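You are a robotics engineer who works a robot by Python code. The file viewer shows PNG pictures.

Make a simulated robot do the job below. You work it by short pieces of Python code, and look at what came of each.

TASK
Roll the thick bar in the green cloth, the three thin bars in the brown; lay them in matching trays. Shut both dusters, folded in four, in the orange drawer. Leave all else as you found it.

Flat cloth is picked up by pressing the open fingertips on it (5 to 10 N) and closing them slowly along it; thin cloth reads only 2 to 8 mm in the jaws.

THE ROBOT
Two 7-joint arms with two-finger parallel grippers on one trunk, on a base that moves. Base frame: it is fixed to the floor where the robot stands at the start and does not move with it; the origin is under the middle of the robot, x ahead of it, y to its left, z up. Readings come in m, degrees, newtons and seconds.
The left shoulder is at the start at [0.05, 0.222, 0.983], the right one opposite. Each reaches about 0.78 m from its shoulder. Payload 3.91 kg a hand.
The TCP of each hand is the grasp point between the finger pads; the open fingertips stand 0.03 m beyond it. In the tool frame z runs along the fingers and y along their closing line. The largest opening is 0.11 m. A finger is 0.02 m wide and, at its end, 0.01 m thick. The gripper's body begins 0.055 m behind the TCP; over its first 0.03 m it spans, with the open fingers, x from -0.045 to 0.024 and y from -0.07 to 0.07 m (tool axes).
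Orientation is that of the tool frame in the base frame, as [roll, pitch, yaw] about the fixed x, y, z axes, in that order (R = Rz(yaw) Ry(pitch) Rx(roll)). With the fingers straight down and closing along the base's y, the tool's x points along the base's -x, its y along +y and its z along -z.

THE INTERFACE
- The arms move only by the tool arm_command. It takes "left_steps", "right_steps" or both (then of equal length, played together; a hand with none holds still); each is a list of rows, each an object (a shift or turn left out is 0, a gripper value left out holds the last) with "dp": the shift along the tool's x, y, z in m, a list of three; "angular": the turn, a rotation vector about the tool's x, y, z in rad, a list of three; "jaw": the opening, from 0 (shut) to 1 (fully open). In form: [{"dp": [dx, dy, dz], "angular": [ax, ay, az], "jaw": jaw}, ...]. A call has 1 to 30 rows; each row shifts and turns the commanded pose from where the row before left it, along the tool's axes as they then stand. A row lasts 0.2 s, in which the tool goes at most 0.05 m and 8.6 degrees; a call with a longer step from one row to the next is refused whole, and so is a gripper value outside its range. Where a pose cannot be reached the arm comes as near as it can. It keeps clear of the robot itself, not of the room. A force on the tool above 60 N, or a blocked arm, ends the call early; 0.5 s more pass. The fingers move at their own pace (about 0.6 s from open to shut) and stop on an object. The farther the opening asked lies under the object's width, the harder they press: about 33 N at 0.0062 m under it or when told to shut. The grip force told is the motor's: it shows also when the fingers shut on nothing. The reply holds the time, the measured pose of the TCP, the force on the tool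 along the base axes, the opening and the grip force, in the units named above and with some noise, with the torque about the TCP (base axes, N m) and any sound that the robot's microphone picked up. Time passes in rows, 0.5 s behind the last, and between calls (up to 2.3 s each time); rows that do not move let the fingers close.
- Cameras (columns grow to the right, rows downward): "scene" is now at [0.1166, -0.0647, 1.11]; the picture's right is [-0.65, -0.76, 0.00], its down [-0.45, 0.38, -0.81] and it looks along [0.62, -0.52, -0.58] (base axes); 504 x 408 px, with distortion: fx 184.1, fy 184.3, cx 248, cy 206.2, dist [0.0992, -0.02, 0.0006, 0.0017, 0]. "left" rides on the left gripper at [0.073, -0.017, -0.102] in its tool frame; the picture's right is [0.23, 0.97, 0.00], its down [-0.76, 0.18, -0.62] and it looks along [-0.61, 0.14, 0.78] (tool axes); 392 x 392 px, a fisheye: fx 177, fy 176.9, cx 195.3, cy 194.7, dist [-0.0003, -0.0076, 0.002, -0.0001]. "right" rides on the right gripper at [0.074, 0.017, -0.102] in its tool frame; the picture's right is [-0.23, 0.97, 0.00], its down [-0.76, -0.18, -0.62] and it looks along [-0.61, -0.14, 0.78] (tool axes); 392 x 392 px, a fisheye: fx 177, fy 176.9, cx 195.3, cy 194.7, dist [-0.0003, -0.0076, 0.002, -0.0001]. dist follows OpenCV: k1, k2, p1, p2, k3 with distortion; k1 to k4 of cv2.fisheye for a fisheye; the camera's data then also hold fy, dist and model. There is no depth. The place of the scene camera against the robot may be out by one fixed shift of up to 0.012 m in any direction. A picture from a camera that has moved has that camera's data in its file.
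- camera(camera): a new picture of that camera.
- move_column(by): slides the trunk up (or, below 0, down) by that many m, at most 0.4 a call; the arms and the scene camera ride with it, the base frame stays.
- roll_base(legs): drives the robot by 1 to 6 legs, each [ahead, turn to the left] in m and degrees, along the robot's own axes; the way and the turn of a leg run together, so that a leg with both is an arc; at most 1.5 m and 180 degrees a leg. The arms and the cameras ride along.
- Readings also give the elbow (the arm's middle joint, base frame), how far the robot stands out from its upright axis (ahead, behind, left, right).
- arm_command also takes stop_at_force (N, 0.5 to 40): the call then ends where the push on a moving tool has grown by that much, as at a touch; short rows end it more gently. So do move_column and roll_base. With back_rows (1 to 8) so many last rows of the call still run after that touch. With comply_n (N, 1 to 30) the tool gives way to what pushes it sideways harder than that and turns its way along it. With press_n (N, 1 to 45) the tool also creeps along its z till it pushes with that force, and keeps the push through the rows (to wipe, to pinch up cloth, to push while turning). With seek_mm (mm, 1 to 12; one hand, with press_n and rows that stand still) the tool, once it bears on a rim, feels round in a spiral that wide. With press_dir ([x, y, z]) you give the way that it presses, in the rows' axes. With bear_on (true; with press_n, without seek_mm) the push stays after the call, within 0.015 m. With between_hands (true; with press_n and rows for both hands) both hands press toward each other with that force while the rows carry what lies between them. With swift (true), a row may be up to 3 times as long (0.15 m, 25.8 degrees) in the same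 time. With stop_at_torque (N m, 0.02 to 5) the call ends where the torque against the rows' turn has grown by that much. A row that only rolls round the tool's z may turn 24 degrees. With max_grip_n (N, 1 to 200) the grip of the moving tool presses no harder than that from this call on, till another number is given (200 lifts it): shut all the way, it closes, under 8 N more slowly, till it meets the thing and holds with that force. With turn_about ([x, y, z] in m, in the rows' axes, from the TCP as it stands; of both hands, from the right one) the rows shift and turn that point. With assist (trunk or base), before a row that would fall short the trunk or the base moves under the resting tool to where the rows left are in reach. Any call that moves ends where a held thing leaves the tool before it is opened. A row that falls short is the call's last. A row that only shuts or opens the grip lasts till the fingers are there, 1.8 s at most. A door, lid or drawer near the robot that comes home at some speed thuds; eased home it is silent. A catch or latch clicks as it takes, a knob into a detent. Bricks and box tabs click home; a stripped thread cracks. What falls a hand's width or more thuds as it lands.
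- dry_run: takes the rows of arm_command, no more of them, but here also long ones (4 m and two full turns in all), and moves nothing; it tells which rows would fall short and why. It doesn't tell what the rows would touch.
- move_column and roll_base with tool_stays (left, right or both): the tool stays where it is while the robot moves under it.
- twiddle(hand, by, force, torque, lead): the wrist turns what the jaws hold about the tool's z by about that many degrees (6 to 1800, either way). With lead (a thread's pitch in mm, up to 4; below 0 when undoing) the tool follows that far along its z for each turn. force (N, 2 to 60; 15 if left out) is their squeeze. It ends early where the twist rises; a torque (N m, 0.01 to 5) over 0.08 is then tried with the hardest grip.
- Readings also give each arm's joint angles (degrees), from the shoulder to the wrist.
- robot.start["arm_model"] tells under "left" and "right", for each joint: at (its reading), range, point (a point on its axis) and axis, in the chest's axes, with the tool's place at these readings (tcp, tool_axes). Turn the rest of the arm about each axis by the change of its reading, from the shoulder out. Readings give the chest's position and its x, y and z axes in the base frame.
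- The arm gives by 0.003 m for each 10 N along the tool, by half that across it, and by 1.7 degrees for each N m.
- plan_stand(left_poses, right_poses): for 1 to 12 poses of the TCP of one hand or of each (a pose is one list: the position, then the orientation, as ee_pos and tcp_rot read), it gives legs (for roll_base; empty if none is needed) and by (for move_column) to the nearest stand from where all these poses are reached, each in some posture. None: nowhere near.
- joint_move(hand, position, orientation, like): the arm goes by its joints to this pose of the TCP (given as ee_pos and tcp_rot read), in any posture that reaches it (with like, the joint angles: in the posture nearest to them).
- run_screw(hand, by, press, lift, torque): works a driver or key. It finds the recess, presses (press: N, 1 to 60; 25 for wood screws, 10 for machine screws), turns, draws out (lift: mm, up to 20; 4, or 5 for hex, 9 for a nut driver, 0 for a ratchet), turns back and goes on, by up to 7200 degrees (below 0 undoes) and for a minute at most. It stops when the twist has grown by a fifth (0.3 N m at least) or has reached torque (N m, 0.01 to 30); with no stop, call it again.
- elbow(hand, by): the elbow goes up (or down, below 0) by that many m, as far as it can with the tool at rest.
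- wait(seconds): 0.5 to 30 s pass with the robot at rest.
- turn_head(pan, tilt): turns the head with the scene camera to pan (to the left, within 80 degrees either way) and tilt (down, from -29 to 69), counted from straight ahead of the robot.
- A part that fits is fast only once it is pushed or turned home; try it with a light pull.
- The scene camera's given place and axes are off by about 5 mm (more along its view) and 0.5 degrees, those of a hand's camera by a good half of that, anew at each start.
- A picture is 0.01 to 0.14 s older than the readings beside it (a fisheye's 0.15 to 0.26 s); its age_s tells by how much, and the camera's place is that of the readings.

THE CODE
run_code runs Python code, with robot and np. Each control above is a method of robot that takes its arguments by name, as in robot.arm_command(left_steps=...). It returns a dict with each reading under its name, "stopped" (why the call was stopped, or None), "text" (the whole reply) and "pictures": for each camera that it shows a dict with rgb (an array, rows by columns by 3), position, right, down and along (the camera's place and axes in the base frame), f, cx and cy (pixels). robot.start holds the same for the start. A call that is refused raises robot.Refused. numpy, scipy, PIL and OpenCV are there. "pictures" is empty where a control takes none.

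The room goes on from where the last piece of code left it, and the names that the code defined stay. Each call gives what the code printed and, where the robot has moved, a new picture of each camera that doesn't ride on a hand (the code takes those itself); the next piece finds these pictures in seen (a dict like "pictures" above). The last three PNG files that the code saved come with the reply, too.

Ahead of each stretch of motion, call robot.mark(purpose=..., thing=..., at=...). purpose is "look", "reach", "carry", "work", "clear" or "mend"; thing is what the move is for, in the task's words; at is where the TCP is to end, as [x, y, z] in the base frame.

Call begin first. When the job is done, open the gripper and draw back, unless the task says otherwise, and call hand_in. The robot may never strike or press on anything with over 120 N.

Request:
begin()

```text
The code runs in /workdir/runs/start0.
time: 0.0
left_ee_pos: [0.4352, -0.0274, 0.9565]
left_tcp_rot: [-180.0, 0.1, 180.0]
left_wrist_force: [0.0, 0.0, 0.0]
left_ft_torque: [0.0, 0.0, 0.0]
left_opening: 0.1099
left_gripper_force: 0.2
left_joint angles: [105.1, 5.5, -78.7, 75.6, -78.2, 105.7, -106.8]
left_elbow: [0.337, 0.231, 1.064]
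right_ee_pos: [0.3291, -0.4278, 0.869]
right_tcp_rot: [180.0, 0.0, -180.0]
right_wrist_force: [0.0, 0.0, 0.0]
right_ft_torque: [0.0, 0.0, 0.0]
right_opening: 0.1099
right_gripper_force: 0.1
right_joint angles: [12.1, 106.7, -8.7, 113.4, 106.6, -87.2, 20.0]
right_elbow: [0.052, -0.508, 1.068]
trunk travel left (down, up): [-0.225, 0.257]
robot x, y, heading: [0.0017, -0.0013, -0.4]
stands out: [0.48, 0.29, 0.3, 0.58]
chest position: [-0.0, 0.0, 0.9829]
chest axes: [[1.0, 0.0, 0.0], [0.0, 1.0, 0.0], [0.0, 0.0, 1.0]]
head pan, tilt: [-40.2, 35.8]
at 0 s; pictures: scene
```

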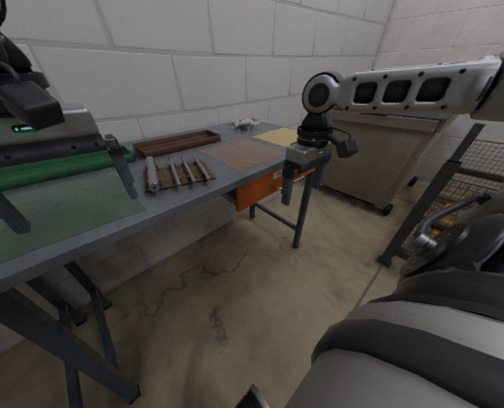

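```python
import json
from PIL import Image
for k,v in robot.start.items():
    if k not in('pictures','text'): print(k,v)
print(robot.start['pictures'].keys())
def save(p,name,s=2):
    im=Image.fromarray(p['rgb']); im=im.resize((im.width*s,im.height*s),Image.LANCZOS); im.save(name)
for c in ['scene','left','right']:
    r=robot.camera(camera=c)
    p=r['pictures'][c]
    print({k:v for k,v in p.items() if k!='rgb'})
    save(p,c+'.png',3 if c=='scene' else 2)
print([m for m in dir(robot) if not m.startswith('_')])
```

```text
stopped None
time 0.0
left_ee_pos [0.4352, -0.0274, 0.9565]
left_tcp_rot [-180.0, 0.1, 180.0]
left_wrist_force [0.0, 0.0, 0.0]
left_ft_torque [0.0, 0.0, 0.0]
left_opening 0.1099
left_gripper_force 0.2
left_joint angles [105.1, 5.5, -78.7, 75.6, -78.2, 105.7, -106.8]
left_elbow [0.337, 0.231, 1.064]
right_ee_pos [0.3291, -0.4278, 0.869]
right_tcp_rot [180.0, 0.0, -180.0]
right_wrist_force [0.0, 0.0, 0.0]
right_ft_torque [0.0, 0.0, 0.0]
right_opening 0.1099
right_gripper_force 0.1
right_joint angles [12.1, 106.7, -8.7, 113.4, 106.6, -87.2, 20.0]
right_elbow [0.052, -0.508, 1.068]
trunk travel left (down, up) [-0.225, 0.257]
robot x, y, heading [0.0017, -0.0013, -0.4]
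stands out [0.48, 0.29, 0.3, 0.58]
chest position [-0.0, 0.0, 0.9829]
chest axes [[1.0, 0.0, 0.0], [0.0, 1.0, 0.0], [0.0, 0.0, 1.0]]
head pan, tilt [-40.2, 35.8]
arm_model {'left': {'at': [105.09, 5.5, -78.71, 75.6, -78.2, 105.74, -106.78], 'range': [[-66.0, 170.0], [-23.0, 147.0], [-147.0, 147.0], [2.0, 144.0], [-164.0, 164.0], [-115.0, 115.0], [-172.0, 172.0]], 'point': [[0.05, 0.1578, 0.0], [0.05, 0.2222, 0.0], [0.1358, 0.2308, 0.0231], [0.3368, 0.2312, 0.0814], [0.3808, 0.153, 0.1103], [0.4352, -0.0275, 0.1635], [0.4352, -0.0275, 0.1085]], 'axis': [[0.0, -1.0, 0.0], [-0.2603, 0.0, 0.9655], [-0.9611, -0.0958, -0.2591], [0.2734, -0.1949, -0.9419], [-0.2775, 0.9216, -0.2713], [0.9575, 0.2886, 0.0011], [-0.001, -0.0004, 1.0]], 'slides': [False, False, False, False, False, False, False], 'tcp': [0.4353, -0.0274, -0.0265], 'tool_axes': [[-1.0, 0.0001, -0.001], [0.0001, 1.0, 0.0004], [0.001, 0.0004, -1.0]]}, 'right': {'at': [12.14, 106.66, -8.66, 113.4, 106.55, -87.15, 19.97], 'range': [[-66.0, 170.0], [-23.0, 147.0], [-147.0, 147.0], [2.0, 144.0], [-164.0, 164.0], [-115.0, 115.0], [-172.0, 172.0]], 'point': [[0.05, -0.1578, 0.0], [0.05, -0.2222, 0.0], [0.0446, -0.3078, 0.025], [0.052, -0.5082, 0.0847], [0.1453, -0.4947, 0.0858], [0.3292, -0.428, 0.076], [0.3291, -0.4279, 0.021]], 'axis': [[0.0, -1.0, 0.0], [-0.9776, 0.0, -0.2104], [-0.0603, -0.958, 0.2803], [-0.052, 0.2834, 0.9576], [0.9388, 0.3409, -0.0499], [0.3413, -0.9399, -0.0008], [-0.0005, 0.0006, -1.0]], 'slides': [False, False, False, False, False, False, False], 'tcp': [0.3291, -0.4278, -0.114], 'tool_axes': [[-1.0, 0.0002, 0.0005], [0.0002, 1.0, 0.0006], [-0.0005, 0.0006, -1.0]]}}
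dict_keys(['scene', 'right', 'left'])
{'position': array([ 0.1166, -0.0647,  1.11  ]), 'right': array([-0.6456, -0.7637,  0.    ]), 'down': array([-0.4466,  0.3776, -0.8112]), 'along': array([ 0.6195, -0.5237, -0.5848]), 'f': 184.1, 'cx': 248.0, 'cy': 206.2, 'fy': 184.3, 'dist': array([ 0.0992, -0.02  ,  0.0006,  0.0017,  0.    ]), 'model': 'radial', 'age_s': 0.027}
{'position': array([ 0.3624, -0.0455,  1.0594]), 'right': array([-0.2268,  0.974 ,  0.0013]), 'down': array([0.7602, 0.1762, 0.6253]), 'along': array([ 0.6088,  0.1428, -0.7804]), 'f': 177.0, 'cx': 195.3, 'cy': 194.7, 'fy': 176.9, 'dist': array([-0.0003, -0.0076,  0.002 , -0.0001]), 'model': 'fisheye', 'age_s': 0.233}
{'position': array([ 0.2558, -0.4114,  0.9711]), 'right': array([0.2276, 0.9737, 0.0022]), 'down': array([ 0.7611, -0.1794,  0.6234]), 'along': array([ 0.6074, -0.1403, -0.7818]), 'f': 177.0, 'cx': 195.3, 'cy': 194.7, 'fy': 176.9, 'dist': array([-0.0003, -0.0076,  0.002 , -0.0001]), 'model': 'fisheye', 'age_s': 0.203}
['Refused', 'start']
at 0 s; pictures: scene.png, left.png, right.png
```

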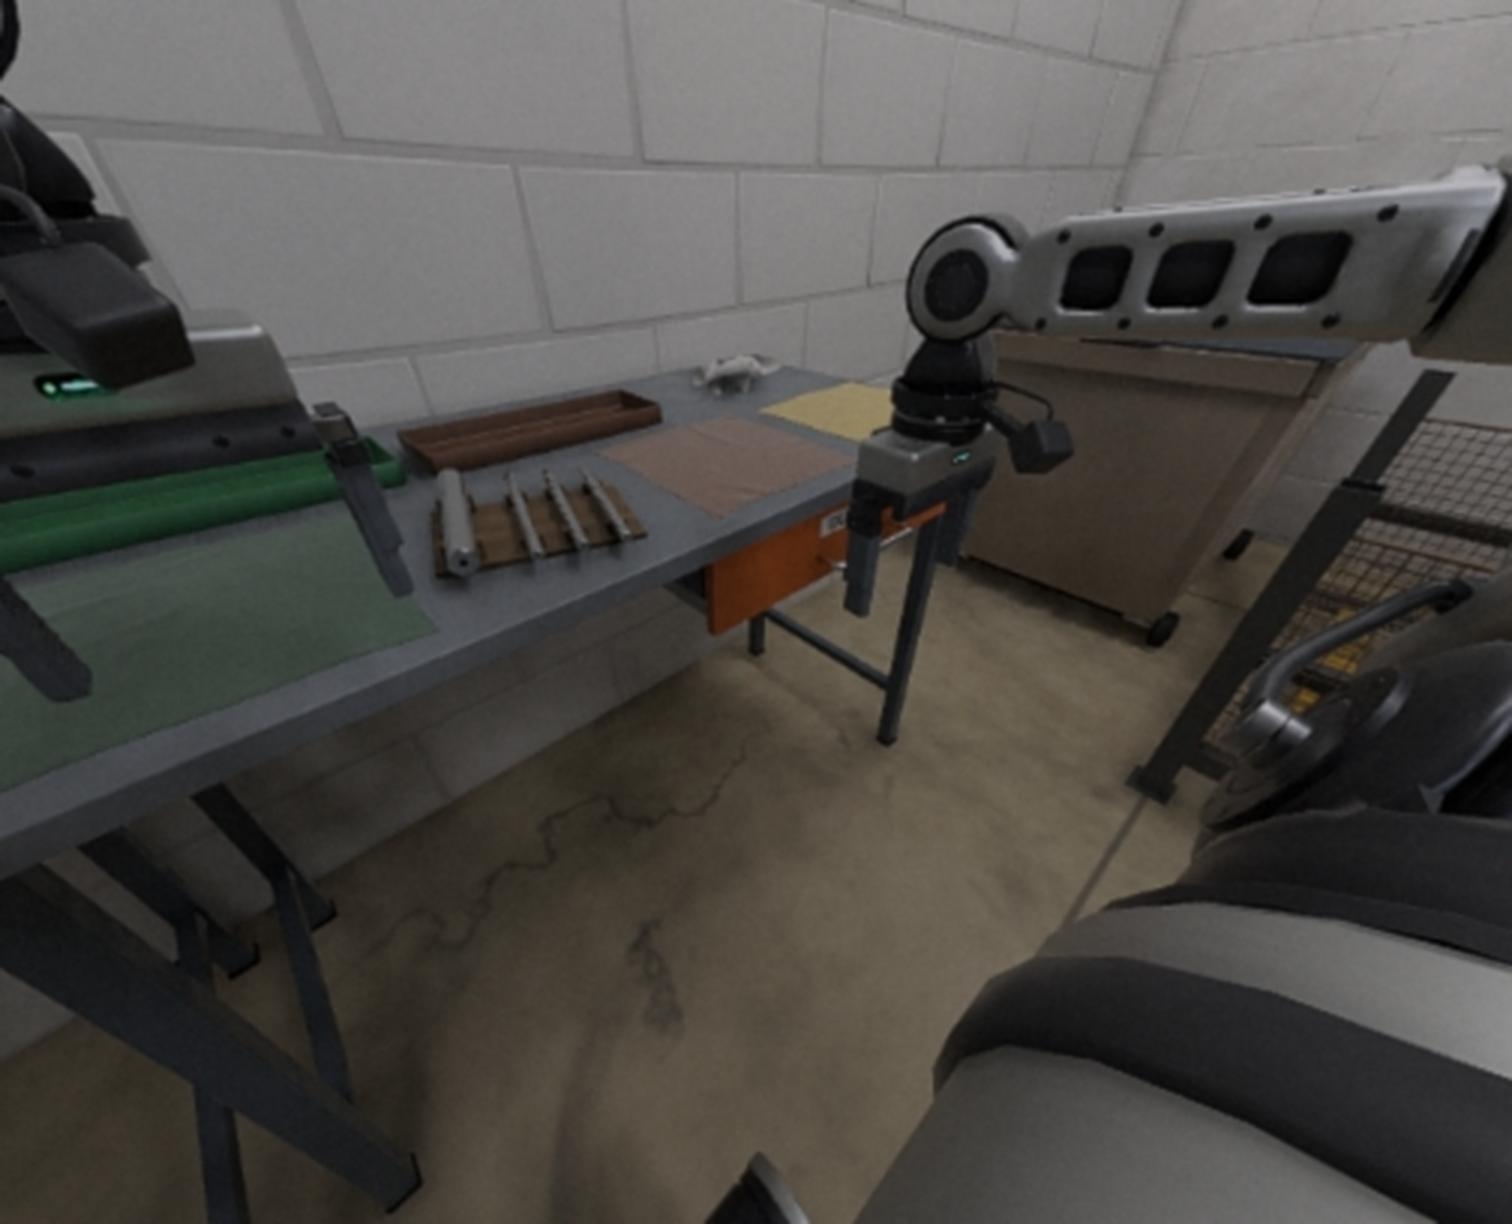

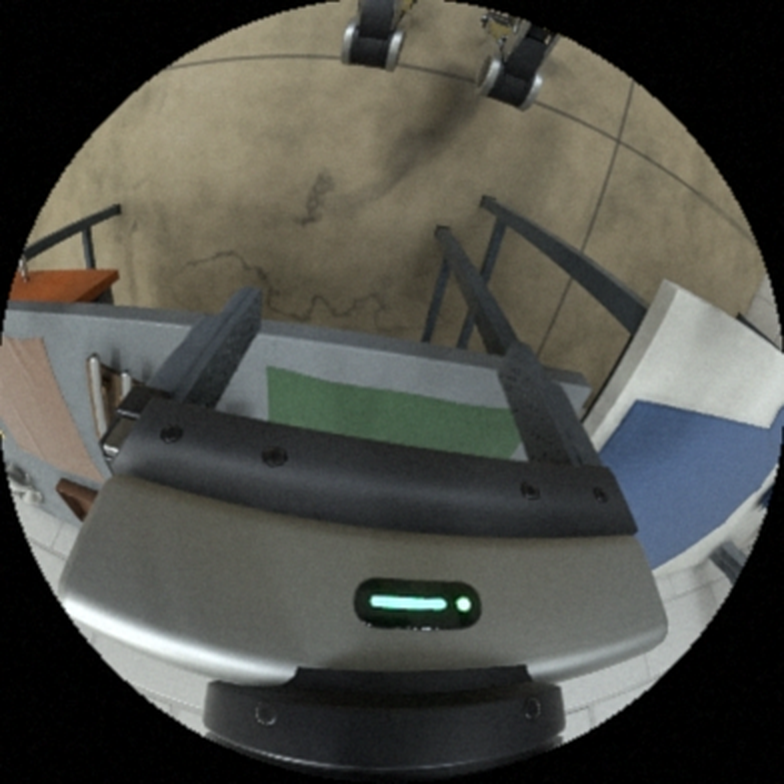

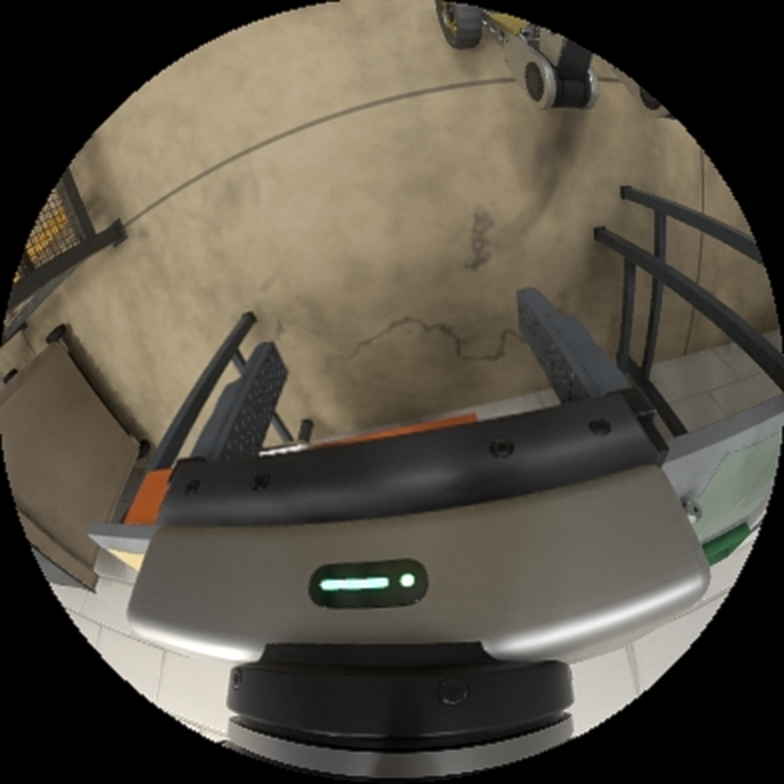

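```python
import cv2, pickle
from scipy.spatial.transform import Rotation as Rot
PICS={}
def grab(c,name=None,s=None):
    r=robot.camera(camera=c); p=r['pictures'][c]
    if name:
        PICS[name]=p
        save(p,name+'.png',s or (3 if c=='scene' else 2))
    return p
def K(p): return np.array([[p['f'],0,p['cx']],[0,p['fy'],p['cy']],[0,0,1.]])
def Rc(p): return np.array([p['right'],p['down'],p['along']]).T
def ray(p,uv):
    uv=np.array(uv,float).reshape(-1,1,2)
    if p['model']=='fisheye':
        x=(uv[:,0,0]-p['cx'])/p['f']; y=(uv[:,0,1]-p['cy'])/p['fy']
        td=np.hypot(x,y); th=td.copy(); k=p['dist']
        for _ in range(20):
            th=td/(1+k[0]*th**2+k[1]*th**4+k[2]*th**6+k[3]*th**8)
        s=np.sin(th)/np.maximum(td,1e-9)
        d=np.c_[x*s,y*s,np.cos(th)]
    else:
        n=cv2.undistortPointsIter(uv,K(p),np.array(p['dist']),None,None,(cv2.TERM_CRITERIA_COUNT|cv2.TERM_CRITERIA_EPS,100,1e-9)).reshape(-1,2)
        d=np.c_[n,np.ones(len(n))]
    d=d@Rc(p).T
    return d/np.linalg.norm(d,axis=1,keepdims=True)
def proj(p,X):
    X=np.array(X,float).reshape(-1,3); c=(X-p['position'])@Rc(p)
    if p['model']=='fisheye':
        r=np.hypot(c[:,0],c[:,1]); th=np.arctan2(r,c[:,2]); k=p['dist']
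        td=th*(1+k[0]*th**2+k[1]*th**4+k[2]*th**6+k[3]*th**8)
        return np.c_[p['cx']+p['f']*td*c[:,0]/np.maximum(r,1e-9),p['cy']+p['fy']*td*c[:,1]/np.maximum(r,1e-9)]
    x=c[:,0]/c[:,2]; y=c[:,1]/c[:,2]; k1,k2,p1,p2,k3=p['dist']; r2=x*x+y*y
    f=1+k1*r2+k2*r2**2+k3*r2**3
    xd=x*f+2*p1*x*y+p2*(r2+2*x*x); yd=y*f+p1*(r2+2*y*y)+2*p2*x*y
    o=np.c_[p['cx']+p['f']*xd,p['cy']+p['fy']*yd]
    o[(c[:,2]<=0)|(r2>4.5)]=-1e4
    return o
def onz(p,uv,z):
    d=ray(p,uv); t=(z-p['position'][2])/d[:,2]
    return p['position']+d*t[:,None]
def tri(*obs):
    A=np.zeros((3,3)); b=np.zeros(3)
    for p,uv in obs:
        d=ray(p,uv)[0]; M=np.eye(3)-np.outer(d,d); A+=M; b+=M@p['position']
    X=np.linalg.solve(A,b)
    return X,[np.round(proj(p,X)[0]-np.array(uv),1) for p,uv in obs]
for c in ['scene','left','right']:
    PICS[c+'0']=robot.camera(camera=c)['pictures'][c]
robot.mark(purpose="look",thing="the dusters and the bench",at=[0.4352,-0.0274,0.9565])
r=robot.turn_head(pan=25,tilt=38)
print(r['text'])
p=grab('scene','s1')
```

```text
time: 1.8
left_ee_pos: [0.4352, -0.0274, 0.9565]
left_tcp_rot: [-180.0, 0.1, 180.0]
left_wrist_force: [0.8, 0.0, 0.3]
left_ft_torque: [-0.02, 0.06, 0.02]
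left_opening: 0.1099
left_gripper_force: 0.0
left_joint angles: [105.1, 5.5, -78.7, 75.6, -78.2, 105.7, -106.8]
left_elbow: [0.337, 0.231, 1.064]
right_ee_pos: [0.3291, -0.4278, 0.869]
right_tcp_rot: [180.0, 0.0, -180.0]
right_wrist_force: [-0.4, -0.1, 0.3]
right_ft_torque: [0.09, -0.15, 0.02]
right_opening: 0.1099
right_gripper_force: 0.0
right_joint angles: [12.1, 106.7, -8.7, 113.4, 106.6, -87.2, 20.0]
right_elbow: [0.052, -0.508, 1.068]
trunk travel left (down, up): [-0.225, 0.257]
robot x, y, heading: [0.0017, -0.0013, -0.4]
stands out: [0.48, 0.29, 0.3, 0.58]
chest position: [-0.0, 0.0, 0.9829]
chest axes: [[1.0, 0.0, 0.0], [0.0, 1.0, 0.0], [0.0, 0.0, 1.0]]
head pan, tilt: [25.0, 38.1]
at 2 s; pictures: scene, s1.png
```

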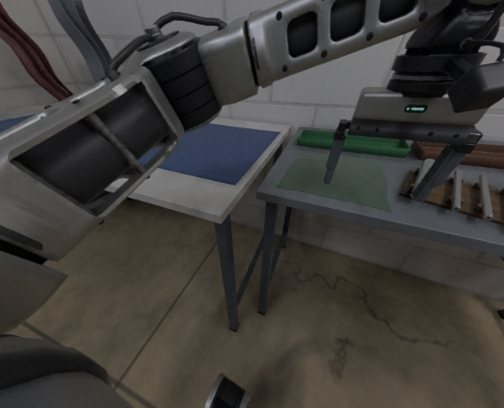

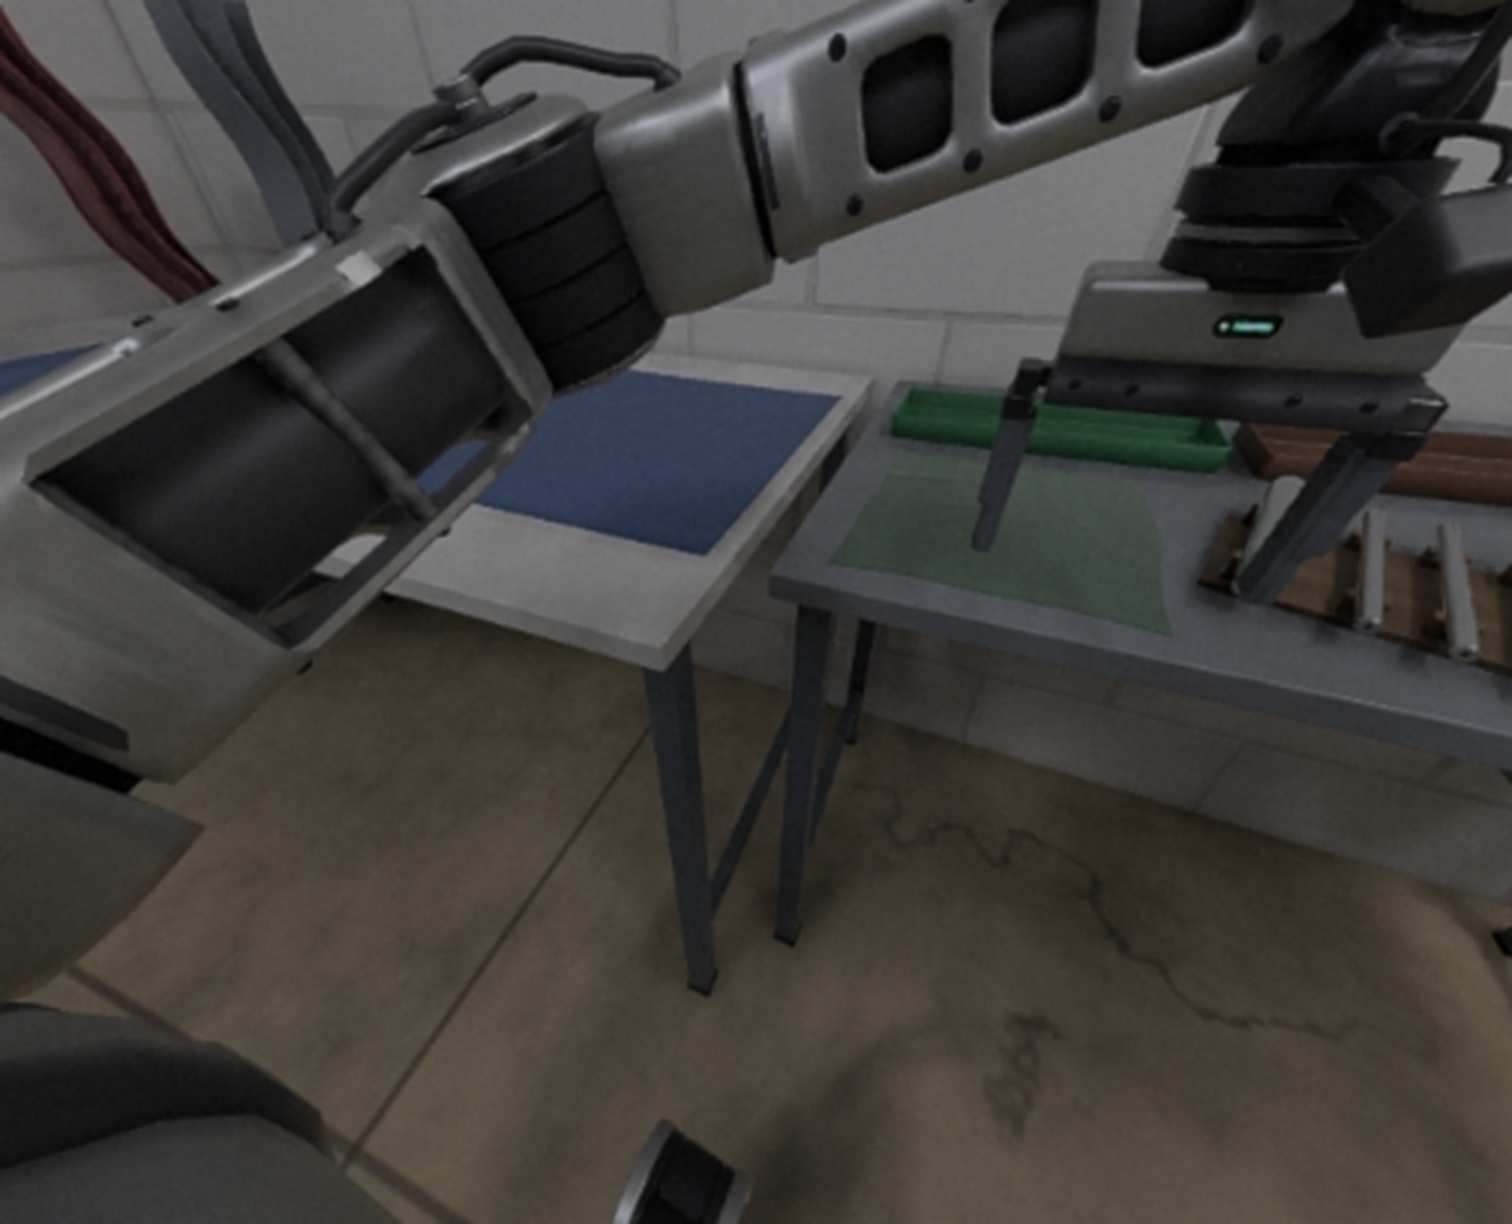

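```python
s0,s1,l0,r0=PICS['scene0'],PICS['s1'],PICS['left0'],PICS['right0']
def U(u,v,s): return ((u+.5)/s-.5,(v+.5)/s-.5)
print(tri((s0,U(438,630,3)),(s1,U(1170,633,3)),(l0,U(268,367,2))))
print(tri((s1,U(831,562,3)),(l0,U(518,410,2))))
print(tri((s1,U(772,575,3)),(l0,U(585,376,2))))
print('bar',tri((s0,U(461,563,3)),(l0,U(92,361,2)),(r0,U(690,509,2))))
print('brown near left',tri((s0,U(723,518,3)),(l0,U(44,340,2))))
print(s1['position'])
```

```text
(array([ 0.529851  , -0.10159759,  0.8509225 ]), [array([-3.3,  1.7]), array([4.9, 2.5]), array([0.1, 2.9])])
(array([0.56202725, 0.14418138, 0.81544416]), [array([3.1, 5. ]), array([5.3, 6.1])])
(array([0.49442742, 0.17827426, 0.83327982]), [array([2.7, 5.1]), array([5. , 6.1])])
bar (array([ 0.51785691, -0.18849057,  0.89249801]), [array([25.1, -2.1]), array([24.7,  6.3]), array([14.6,  6. ])])
brown near left (array([ 0.56840534, -0.41028358,  0.82936387]), [array([-0.9,  2.9]), array([-3.2,  2.3])])
[0.1293 0.0416 1.106 ]
at 2 s; pictures: none, as the robot has not moved
```

```python
from PIL import ImageDraw
def top(p,z,xr,yr,res=0.001,name=None,grid=0.05,gain=1.0):
    # picture: up = +x, left = +y
    xs=np.arange(xr[1],xr[0],-res); ys=np.arange(yr[1],yr[0],-res)
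    X,Y=np.meshgrid(xs,ys,indexing='ij')
    uv=proj(p,np.c_[X.ravel(),Y.ravel(),np.full(X.size,z)]).astype(np.float32)
    im=cv2.remap(p['rgb'],uv[:,0].reshape(X.shape),uv[:,1].reshape(X.shape),cv2.INTER_CUBIC)
    im=np.clip(im.astype(float)*gain,0,255).astype(np.uint8)
    I=Image.fromarray(im)
    if grid:
        d=ImageDraw.Draw(I,'RGBA')
        for x in np.arange(np.ceil(xr[0]/grid)*grid,xr[1],grid):
            v=(xr[1]-x)/res; d.line([(0,v),(I.width,v)],fill=(255,255,0,50)); d.text((2,v),'%.2f'%x,fill=(255,255,0,255))
        for y in np.arange(np.ceil(yr[0]/grid)*grid,yr[1],grid):
            u=(yr[1]-y)/res; d.line([(u,0),(u,I.height)],fill=(255,255,0,50)); d.text((u+2,2),'%.2f'%y,fill=(255,255,0,255))
    if name: I.save(name)
    return I
def crop(p,u0,v0,u1,v1,s=6,name='crop.png',gain=1.0,grid=10):
    a=np.clip(p['rgb'][v0:v1,u0:u1].astype(float)*gain,0,255).astype(np.uint8)
    I=Image.fromarray(a).resize(((u1-u0)*s,(v1-v0)*s),Image.BICUBIC)
    if grid:
        d=ImageDraw.Draw(I,'RGBA')
        for u in range((u0//grid+1)*grid,u1,grid):
            x=(u-u0+.5)*s; d.line([(x,0),(x,I.height)],fill=(255,255,0,35)); d.text((x+2,2),str(u),fill=(255,255,0,255))
        for v in range((v0//grid+1)*grid,v1,grid):
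            y=(v-v0+.5)*s; d.line([(0,y),(I.width,y)],fill=(255,255,0,35)); d.text((2,y+1),str(v),fill=(255,255,0,255))
    if name: I.save(name)
    return I
def stack(ims,name,vert=True):
    W=max(i.width for i in ims) if vert else sum(i.width for i in ims); H=sum(i.height for i in ims) if vert else max(i.height for i in ims)
    o=Image.new('RGB',(W,H)); k=0
    for i in ims:
        o.paste(i,(0,k) if vert else (k,0)); k+=i.height if vert else i.width
    o.save(name)
stack([top(q,0.84,(0.4,1.0),(-1.3,0.35),0.0014,gain=1.4,grid=0.1) for q in (s0,s1,l0)],'t.png')
print(s0['rgb'].shape)
```

```text
(408, 504, 3)
at 2 s; pictures: t.png
```

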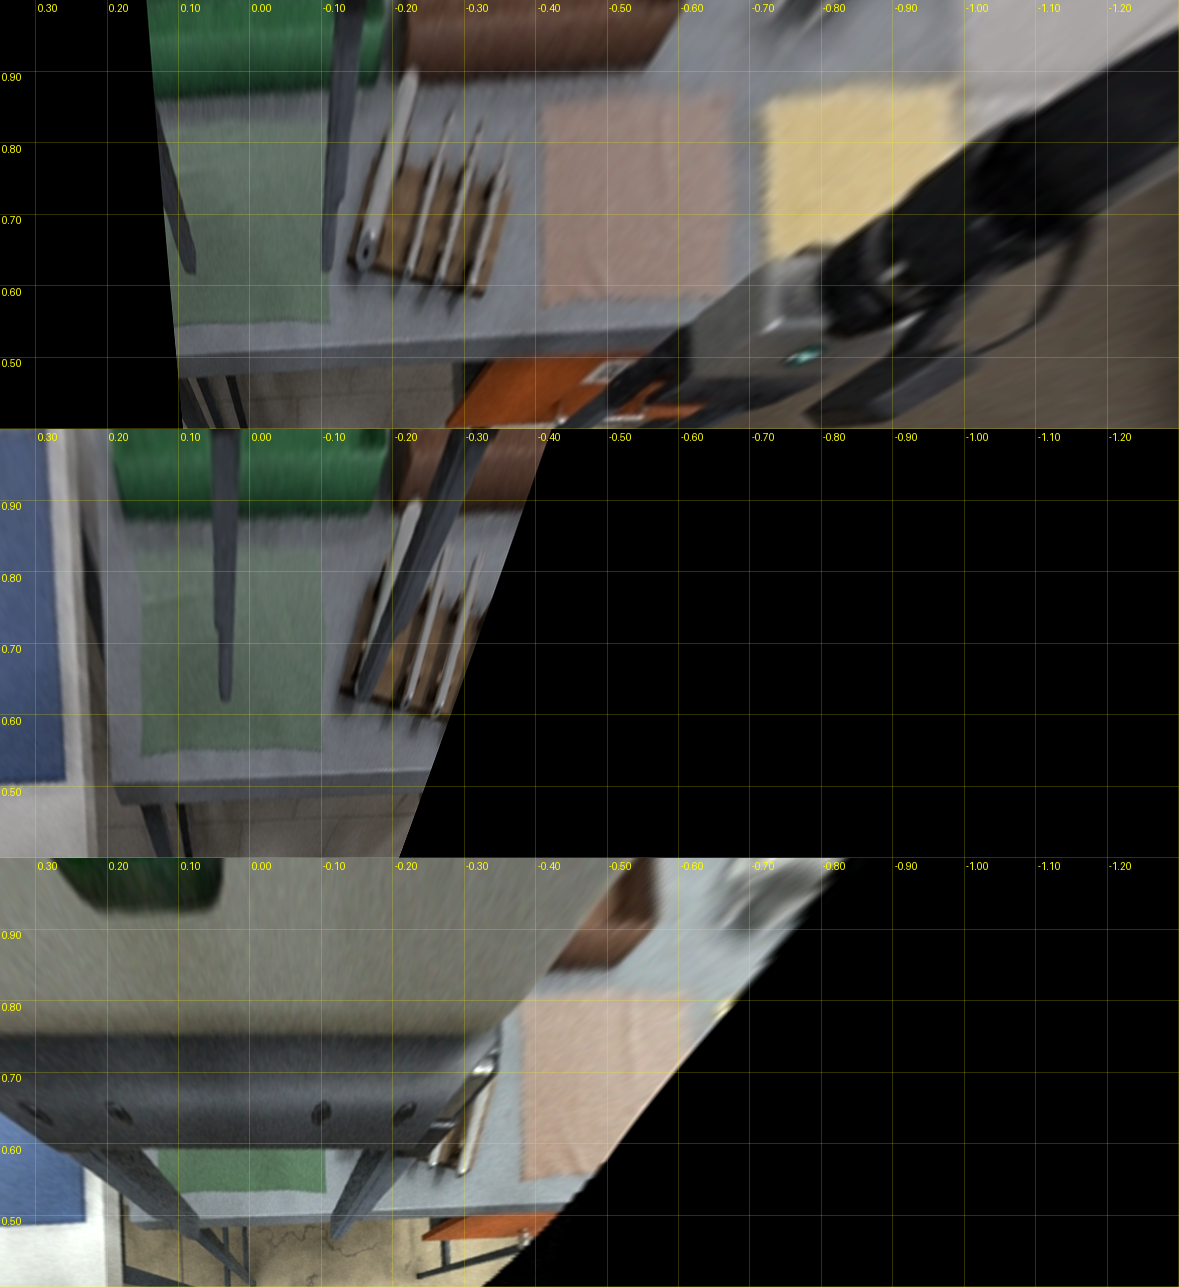

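```python
def pose(r,h): return np.array(r[h+'_ee_pos']),Rot.from_euler('xyz',r[h+'_tcp_rot'],degrees=True).as_matrix()
def tips(r,h):
    P,R=pose(r,h); o=r[h+'_opening']/2
    pts=[]
    for sy in(-1,1):
        for sx in(-.01,.01):
            for dy in (0,0.01):
                pts.append(P+R@np.array([sx,sy*(o+dy),0.03]))
    return np.array(pts)
def overlay(p,pts,name=None,s=3,box=None,gain=1.3):
    u0,v0,u1,v1=box or (0,0,p['rgb'].shape[1],p['rgb'].shape[0])
    I=crop(p,u0,v0,u1,v1,s,None,gain,0); d=ImageDraw.Draw(I)
    for u,v in proj(p,pts):
        x=(u-u0+.5)*s;y=(v-v0+.5)*s; d.ellipse([x-2,y-2,x+2,y+2],fill=(255,0,0))
    if name: I.save(name)
    return I
T=np.r_[tips(robot.start,'left'),tips(robot.start,'right')]
stack([overlay(s0,T,s=4,box=(0,120,350,260)),overlay(s1,T,s=4,box=(200,100,504,240))],'a.png')
stack([overlay(l0,T,s=3,box=(0,100,392,260)),overlay(r0,T,s=3,box=(0,100,392,260))],'b.png')
```

```text
at 2 s; pictures: a.png, b.png
```

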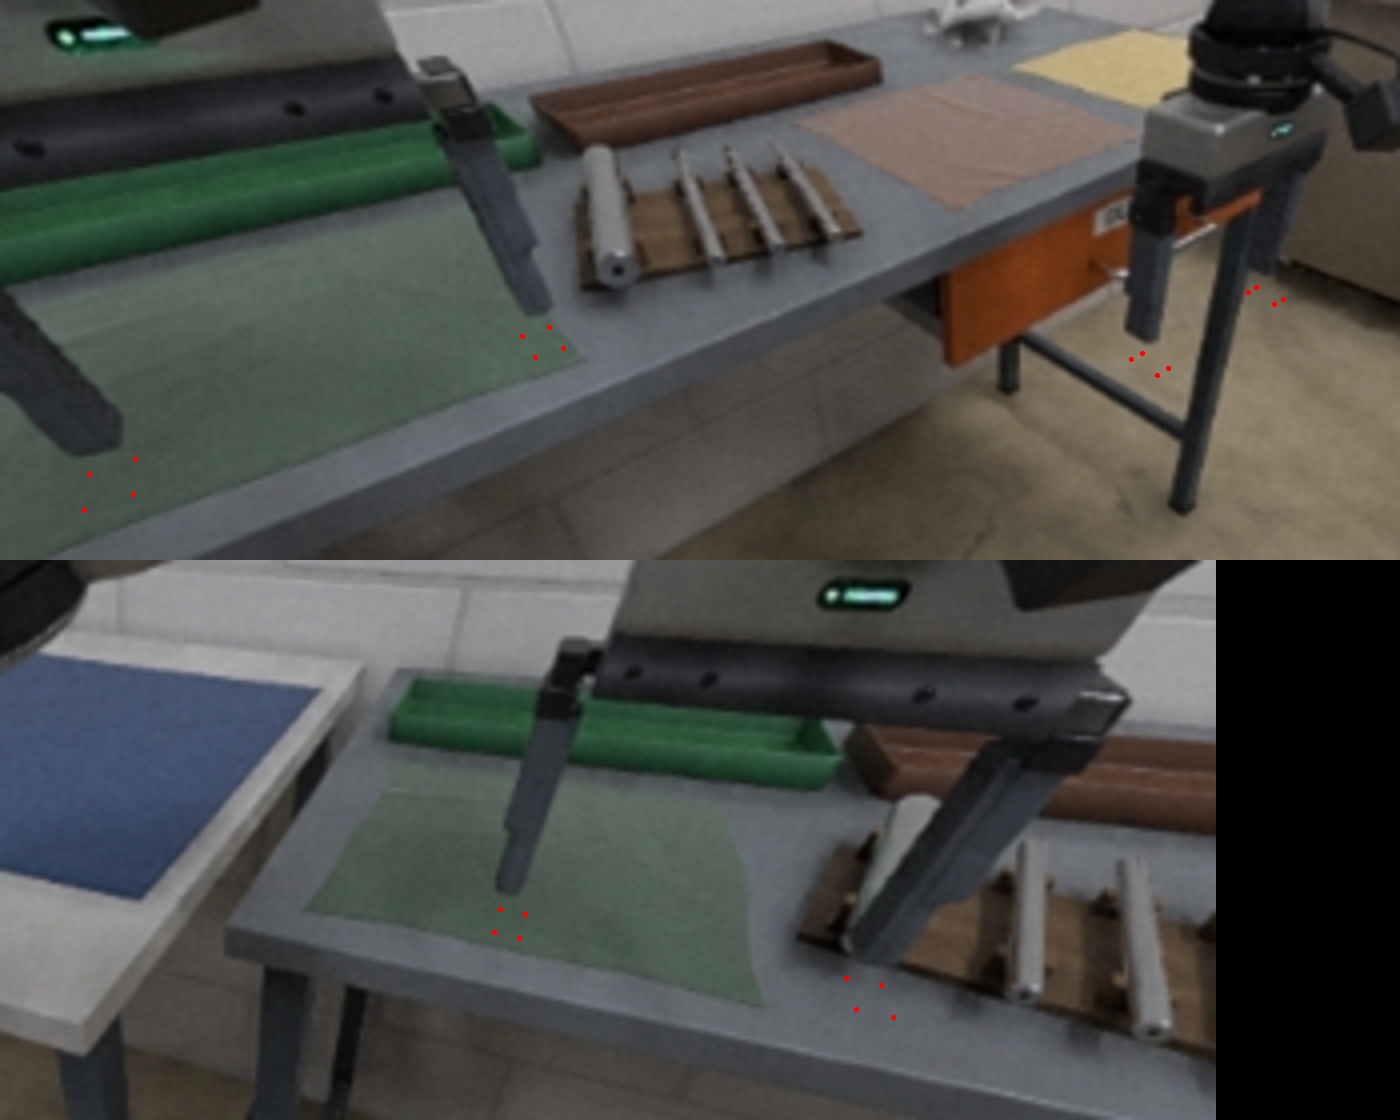

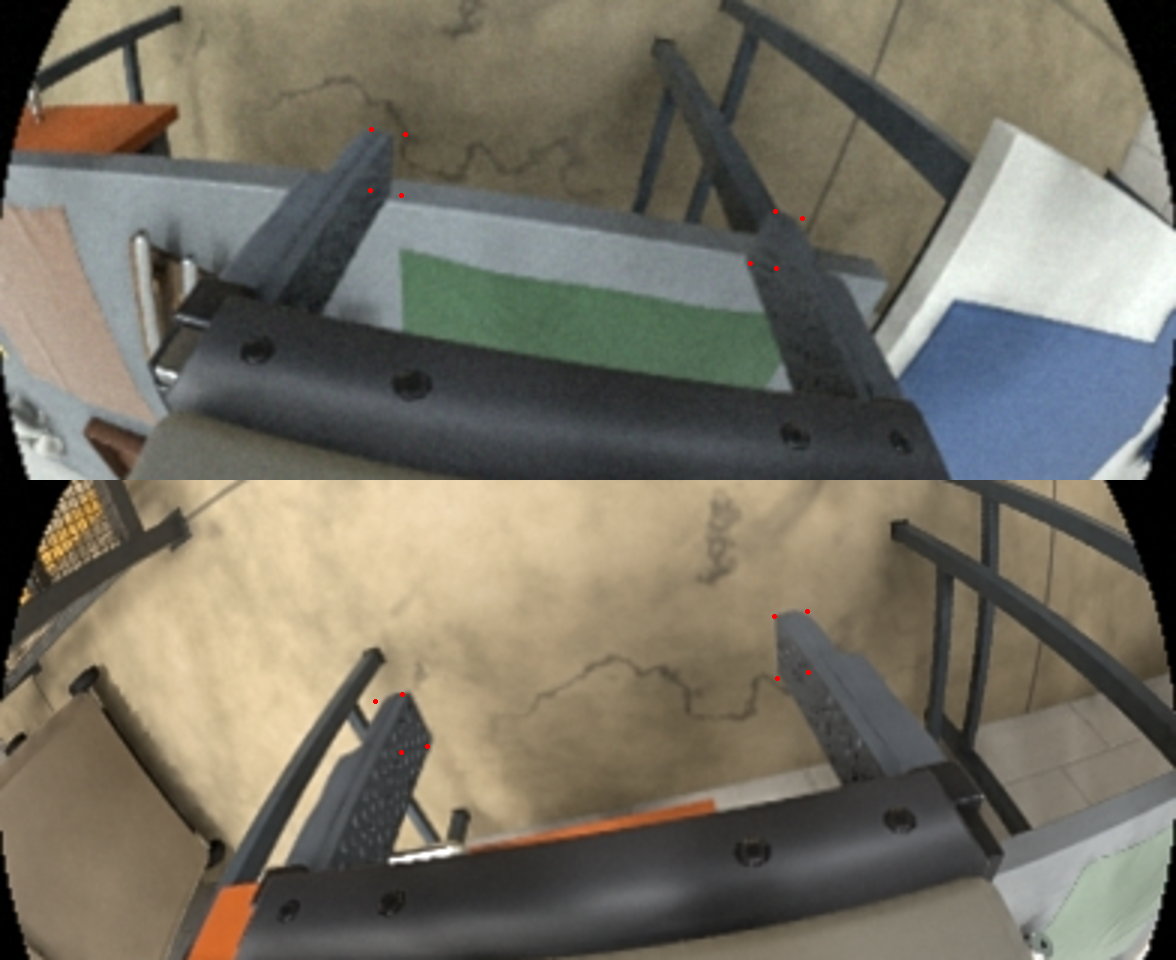

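```python
STATE={}
for n in ['scene0','left0','right0']: STATE[n]=robot.start
STATE['s1']=r
def grab(c,name=None,s=None,sv=True):
    rr=robot.camera(camera=c); p=rr['pictures'][c]; p['cam']=c
    if name:
        PICS[name]=p; STATE[name]={k:v for k,v in rr.items() if k!='pictures'}
        if sv: save(p,name+'.png',s or (3 if c=='scene' else 2))
    return p
robot.mark(purpose="look",thing="the bench with cloths, bars and trays",at=[0.4352,-0.0274,1.1565])
r=robot.move_column(by=0.2)
r=robot.turn_head(pan=-25,tilt=40)
print(r['text'])
grab('scene','s2');grab('left','l2');grab('right','r2')
print(STATE['s2'].keys())
```

```text
time: 6.4
left_ee_pos: [0.4353, -0.0275, 1.1562]
left_tcp_rot: [-180.0, 0.1, 180.0]
left_wrist_force: [0.2, -0.8, -0.1]
left_ft_torque: [0.08, 0.18, 0.15]
left_opening: 0.1099
left_gripper_force: 0.0
left_joint angles: [105.0, 5.5, -78.7, 75.7, -78.3, 105.7, -106.7]
left_elbow: [0.337, 0.231, 1.264]
right_ee_pos: [0.3289, -0.4276, 1.0689]
right_tcp_rot: [180.0, 0.0, -180.0]
right_wrist_force: [0.9, -0.4, -1.1]
right_ft_torque: [-0.02, 0.15, 0.02]
right_opening: 0.1099
right_gripper_force: 0.1
right_joint angles: [12.3, 106.5, -8.8, 113.5, 106.4, -87.2, 20.1]
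right_elbow: [0.052, -0.508, 1.267]
trunk travel left (down, up): [-0.425, 0.057]
robot x, y, heading: [0.0017, -0.0013, -0.4]
stands out: [0.48, 0.29, 0.3, 0.58]
chest position: [-0.0, -0.0, 1.1833]
chest axes: [[1.0, 0.0, 0.0], [0.0, 1.0, 0.0], [0.0, 0.0, 1.0]]
head pan, tilt: [-25.0, 40.0]
dict_keys(['stopped', 'text', 'taken'])
at 6 s; pictures: scene, s2.png, l2.png, r2.png
```

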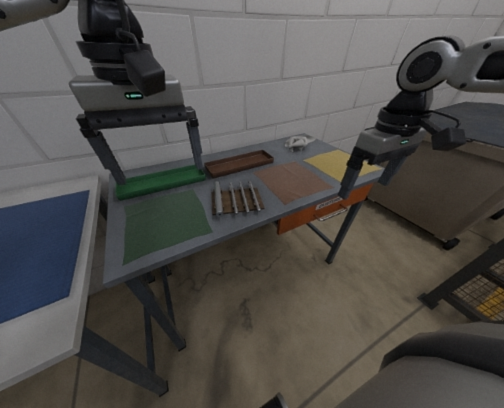

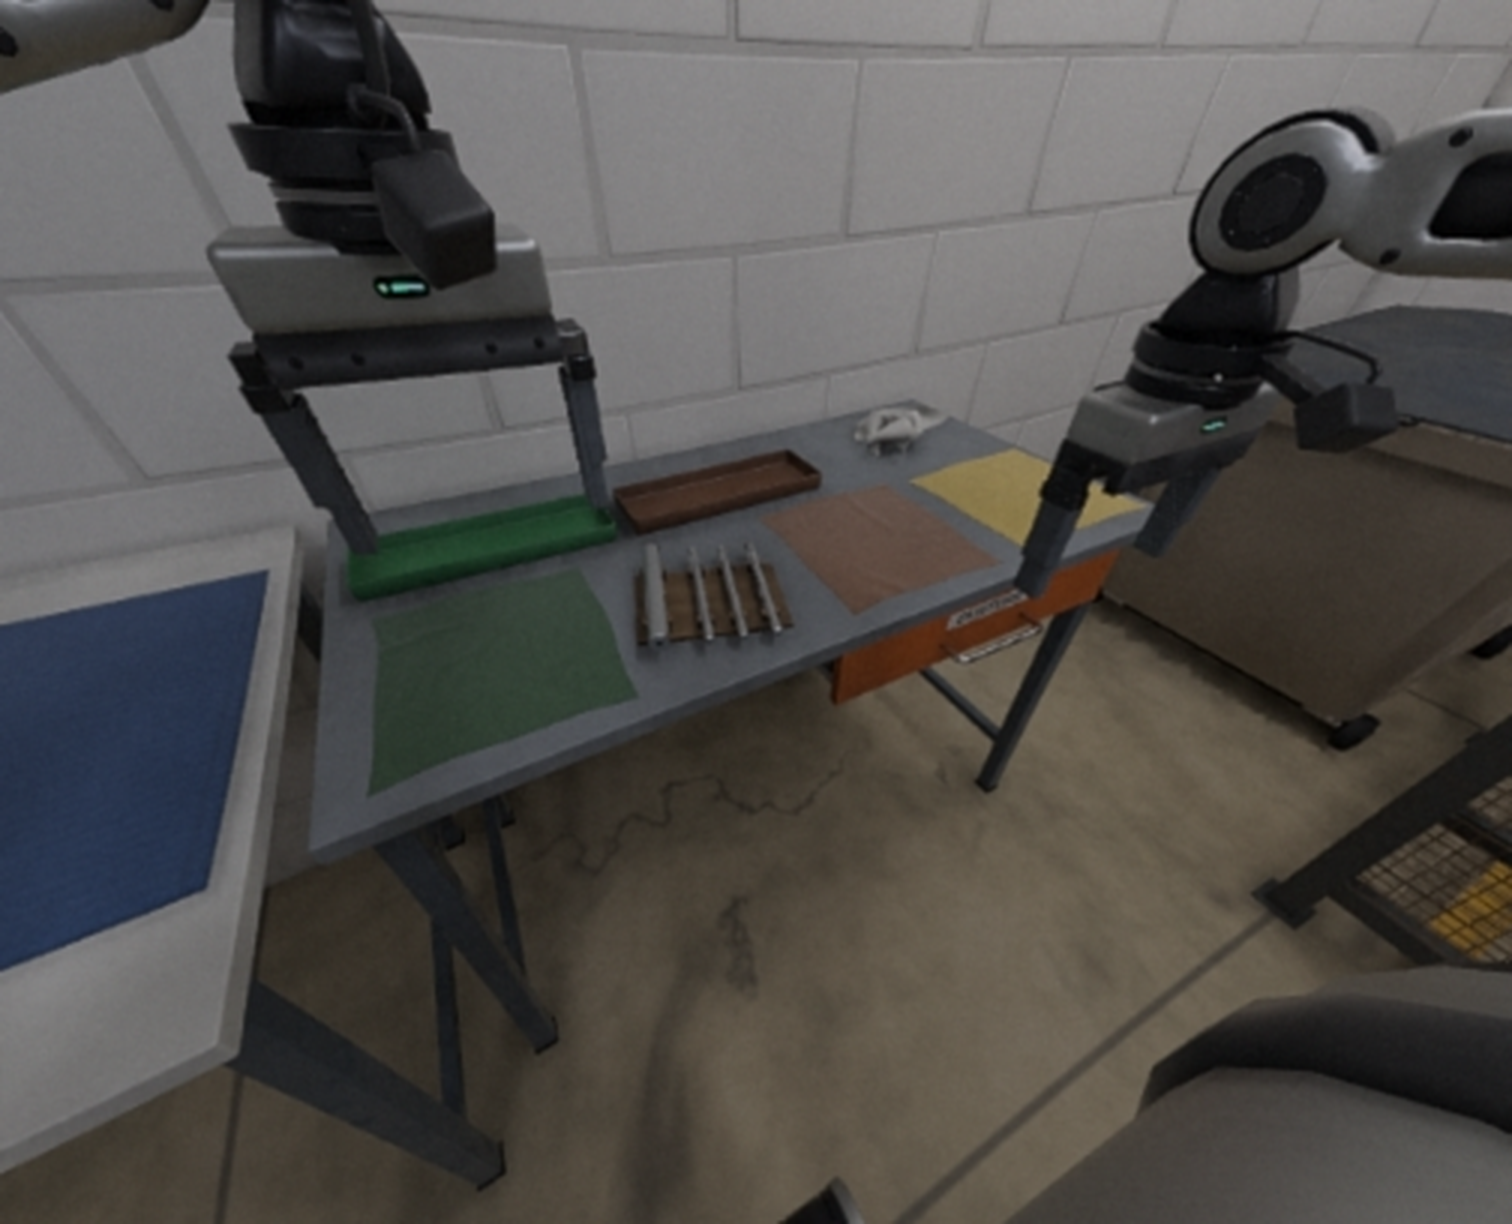

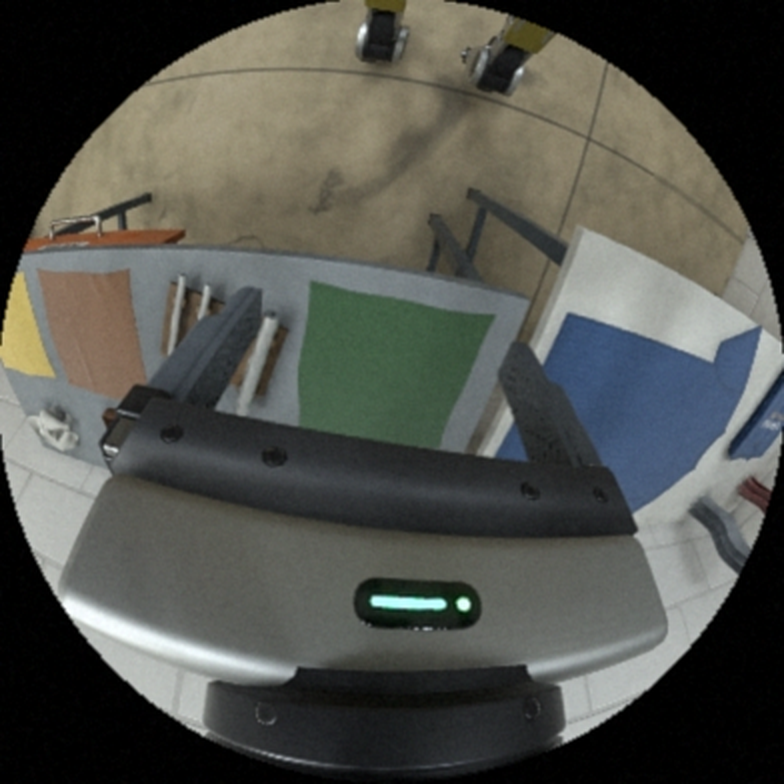

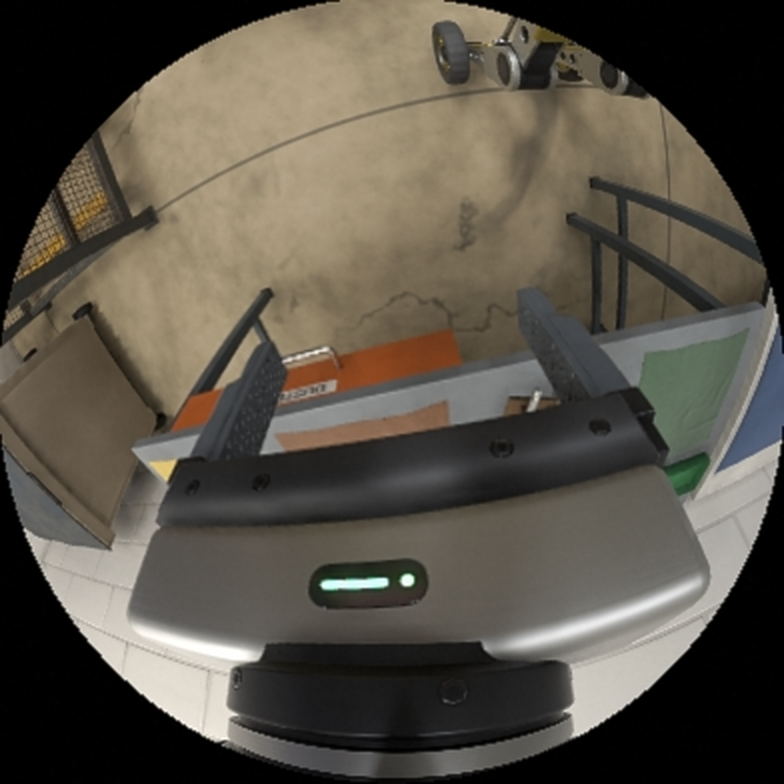

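```python
def grab(c,name=None,s=None,sv=True,n=3):
    ps=[robot.camera(camera=c)['pictures'][c] for _ in range(n)]
    p=dict(ps[-1]); p['cam']=c
    p['rgb']=np.round(np.mean([q['rgb'].astype(float) for q in ps],0)).astype(np.uint8)
    for k in ('position','right','down','along'): p[k]=np.mean([q[k] for q in ps],0)
    p['state']=LAST
    if name:
        PICS[name]=p
        if sv: save(p,name+'.png',s or (3 if c=='scene' else 2))
    return p
LAST={k:v for k,v in r.items() if k!='pictures'}
s2=grab('scene','s2',sv=False,n=6);l2=grab('left','l2',sv=False,n=6);r2=grab('right','r2',sv=False,n=6)
crop(s2,230,120,400,250,8,'a.png',1.5)
crop(s2,90,150,280,300,8,'b.png',1.6)
crop(l2,0,90,280,250,5,'c.png',1.2)
```

```text
at 6 s; pictures: a.png, b.png, c.png
```

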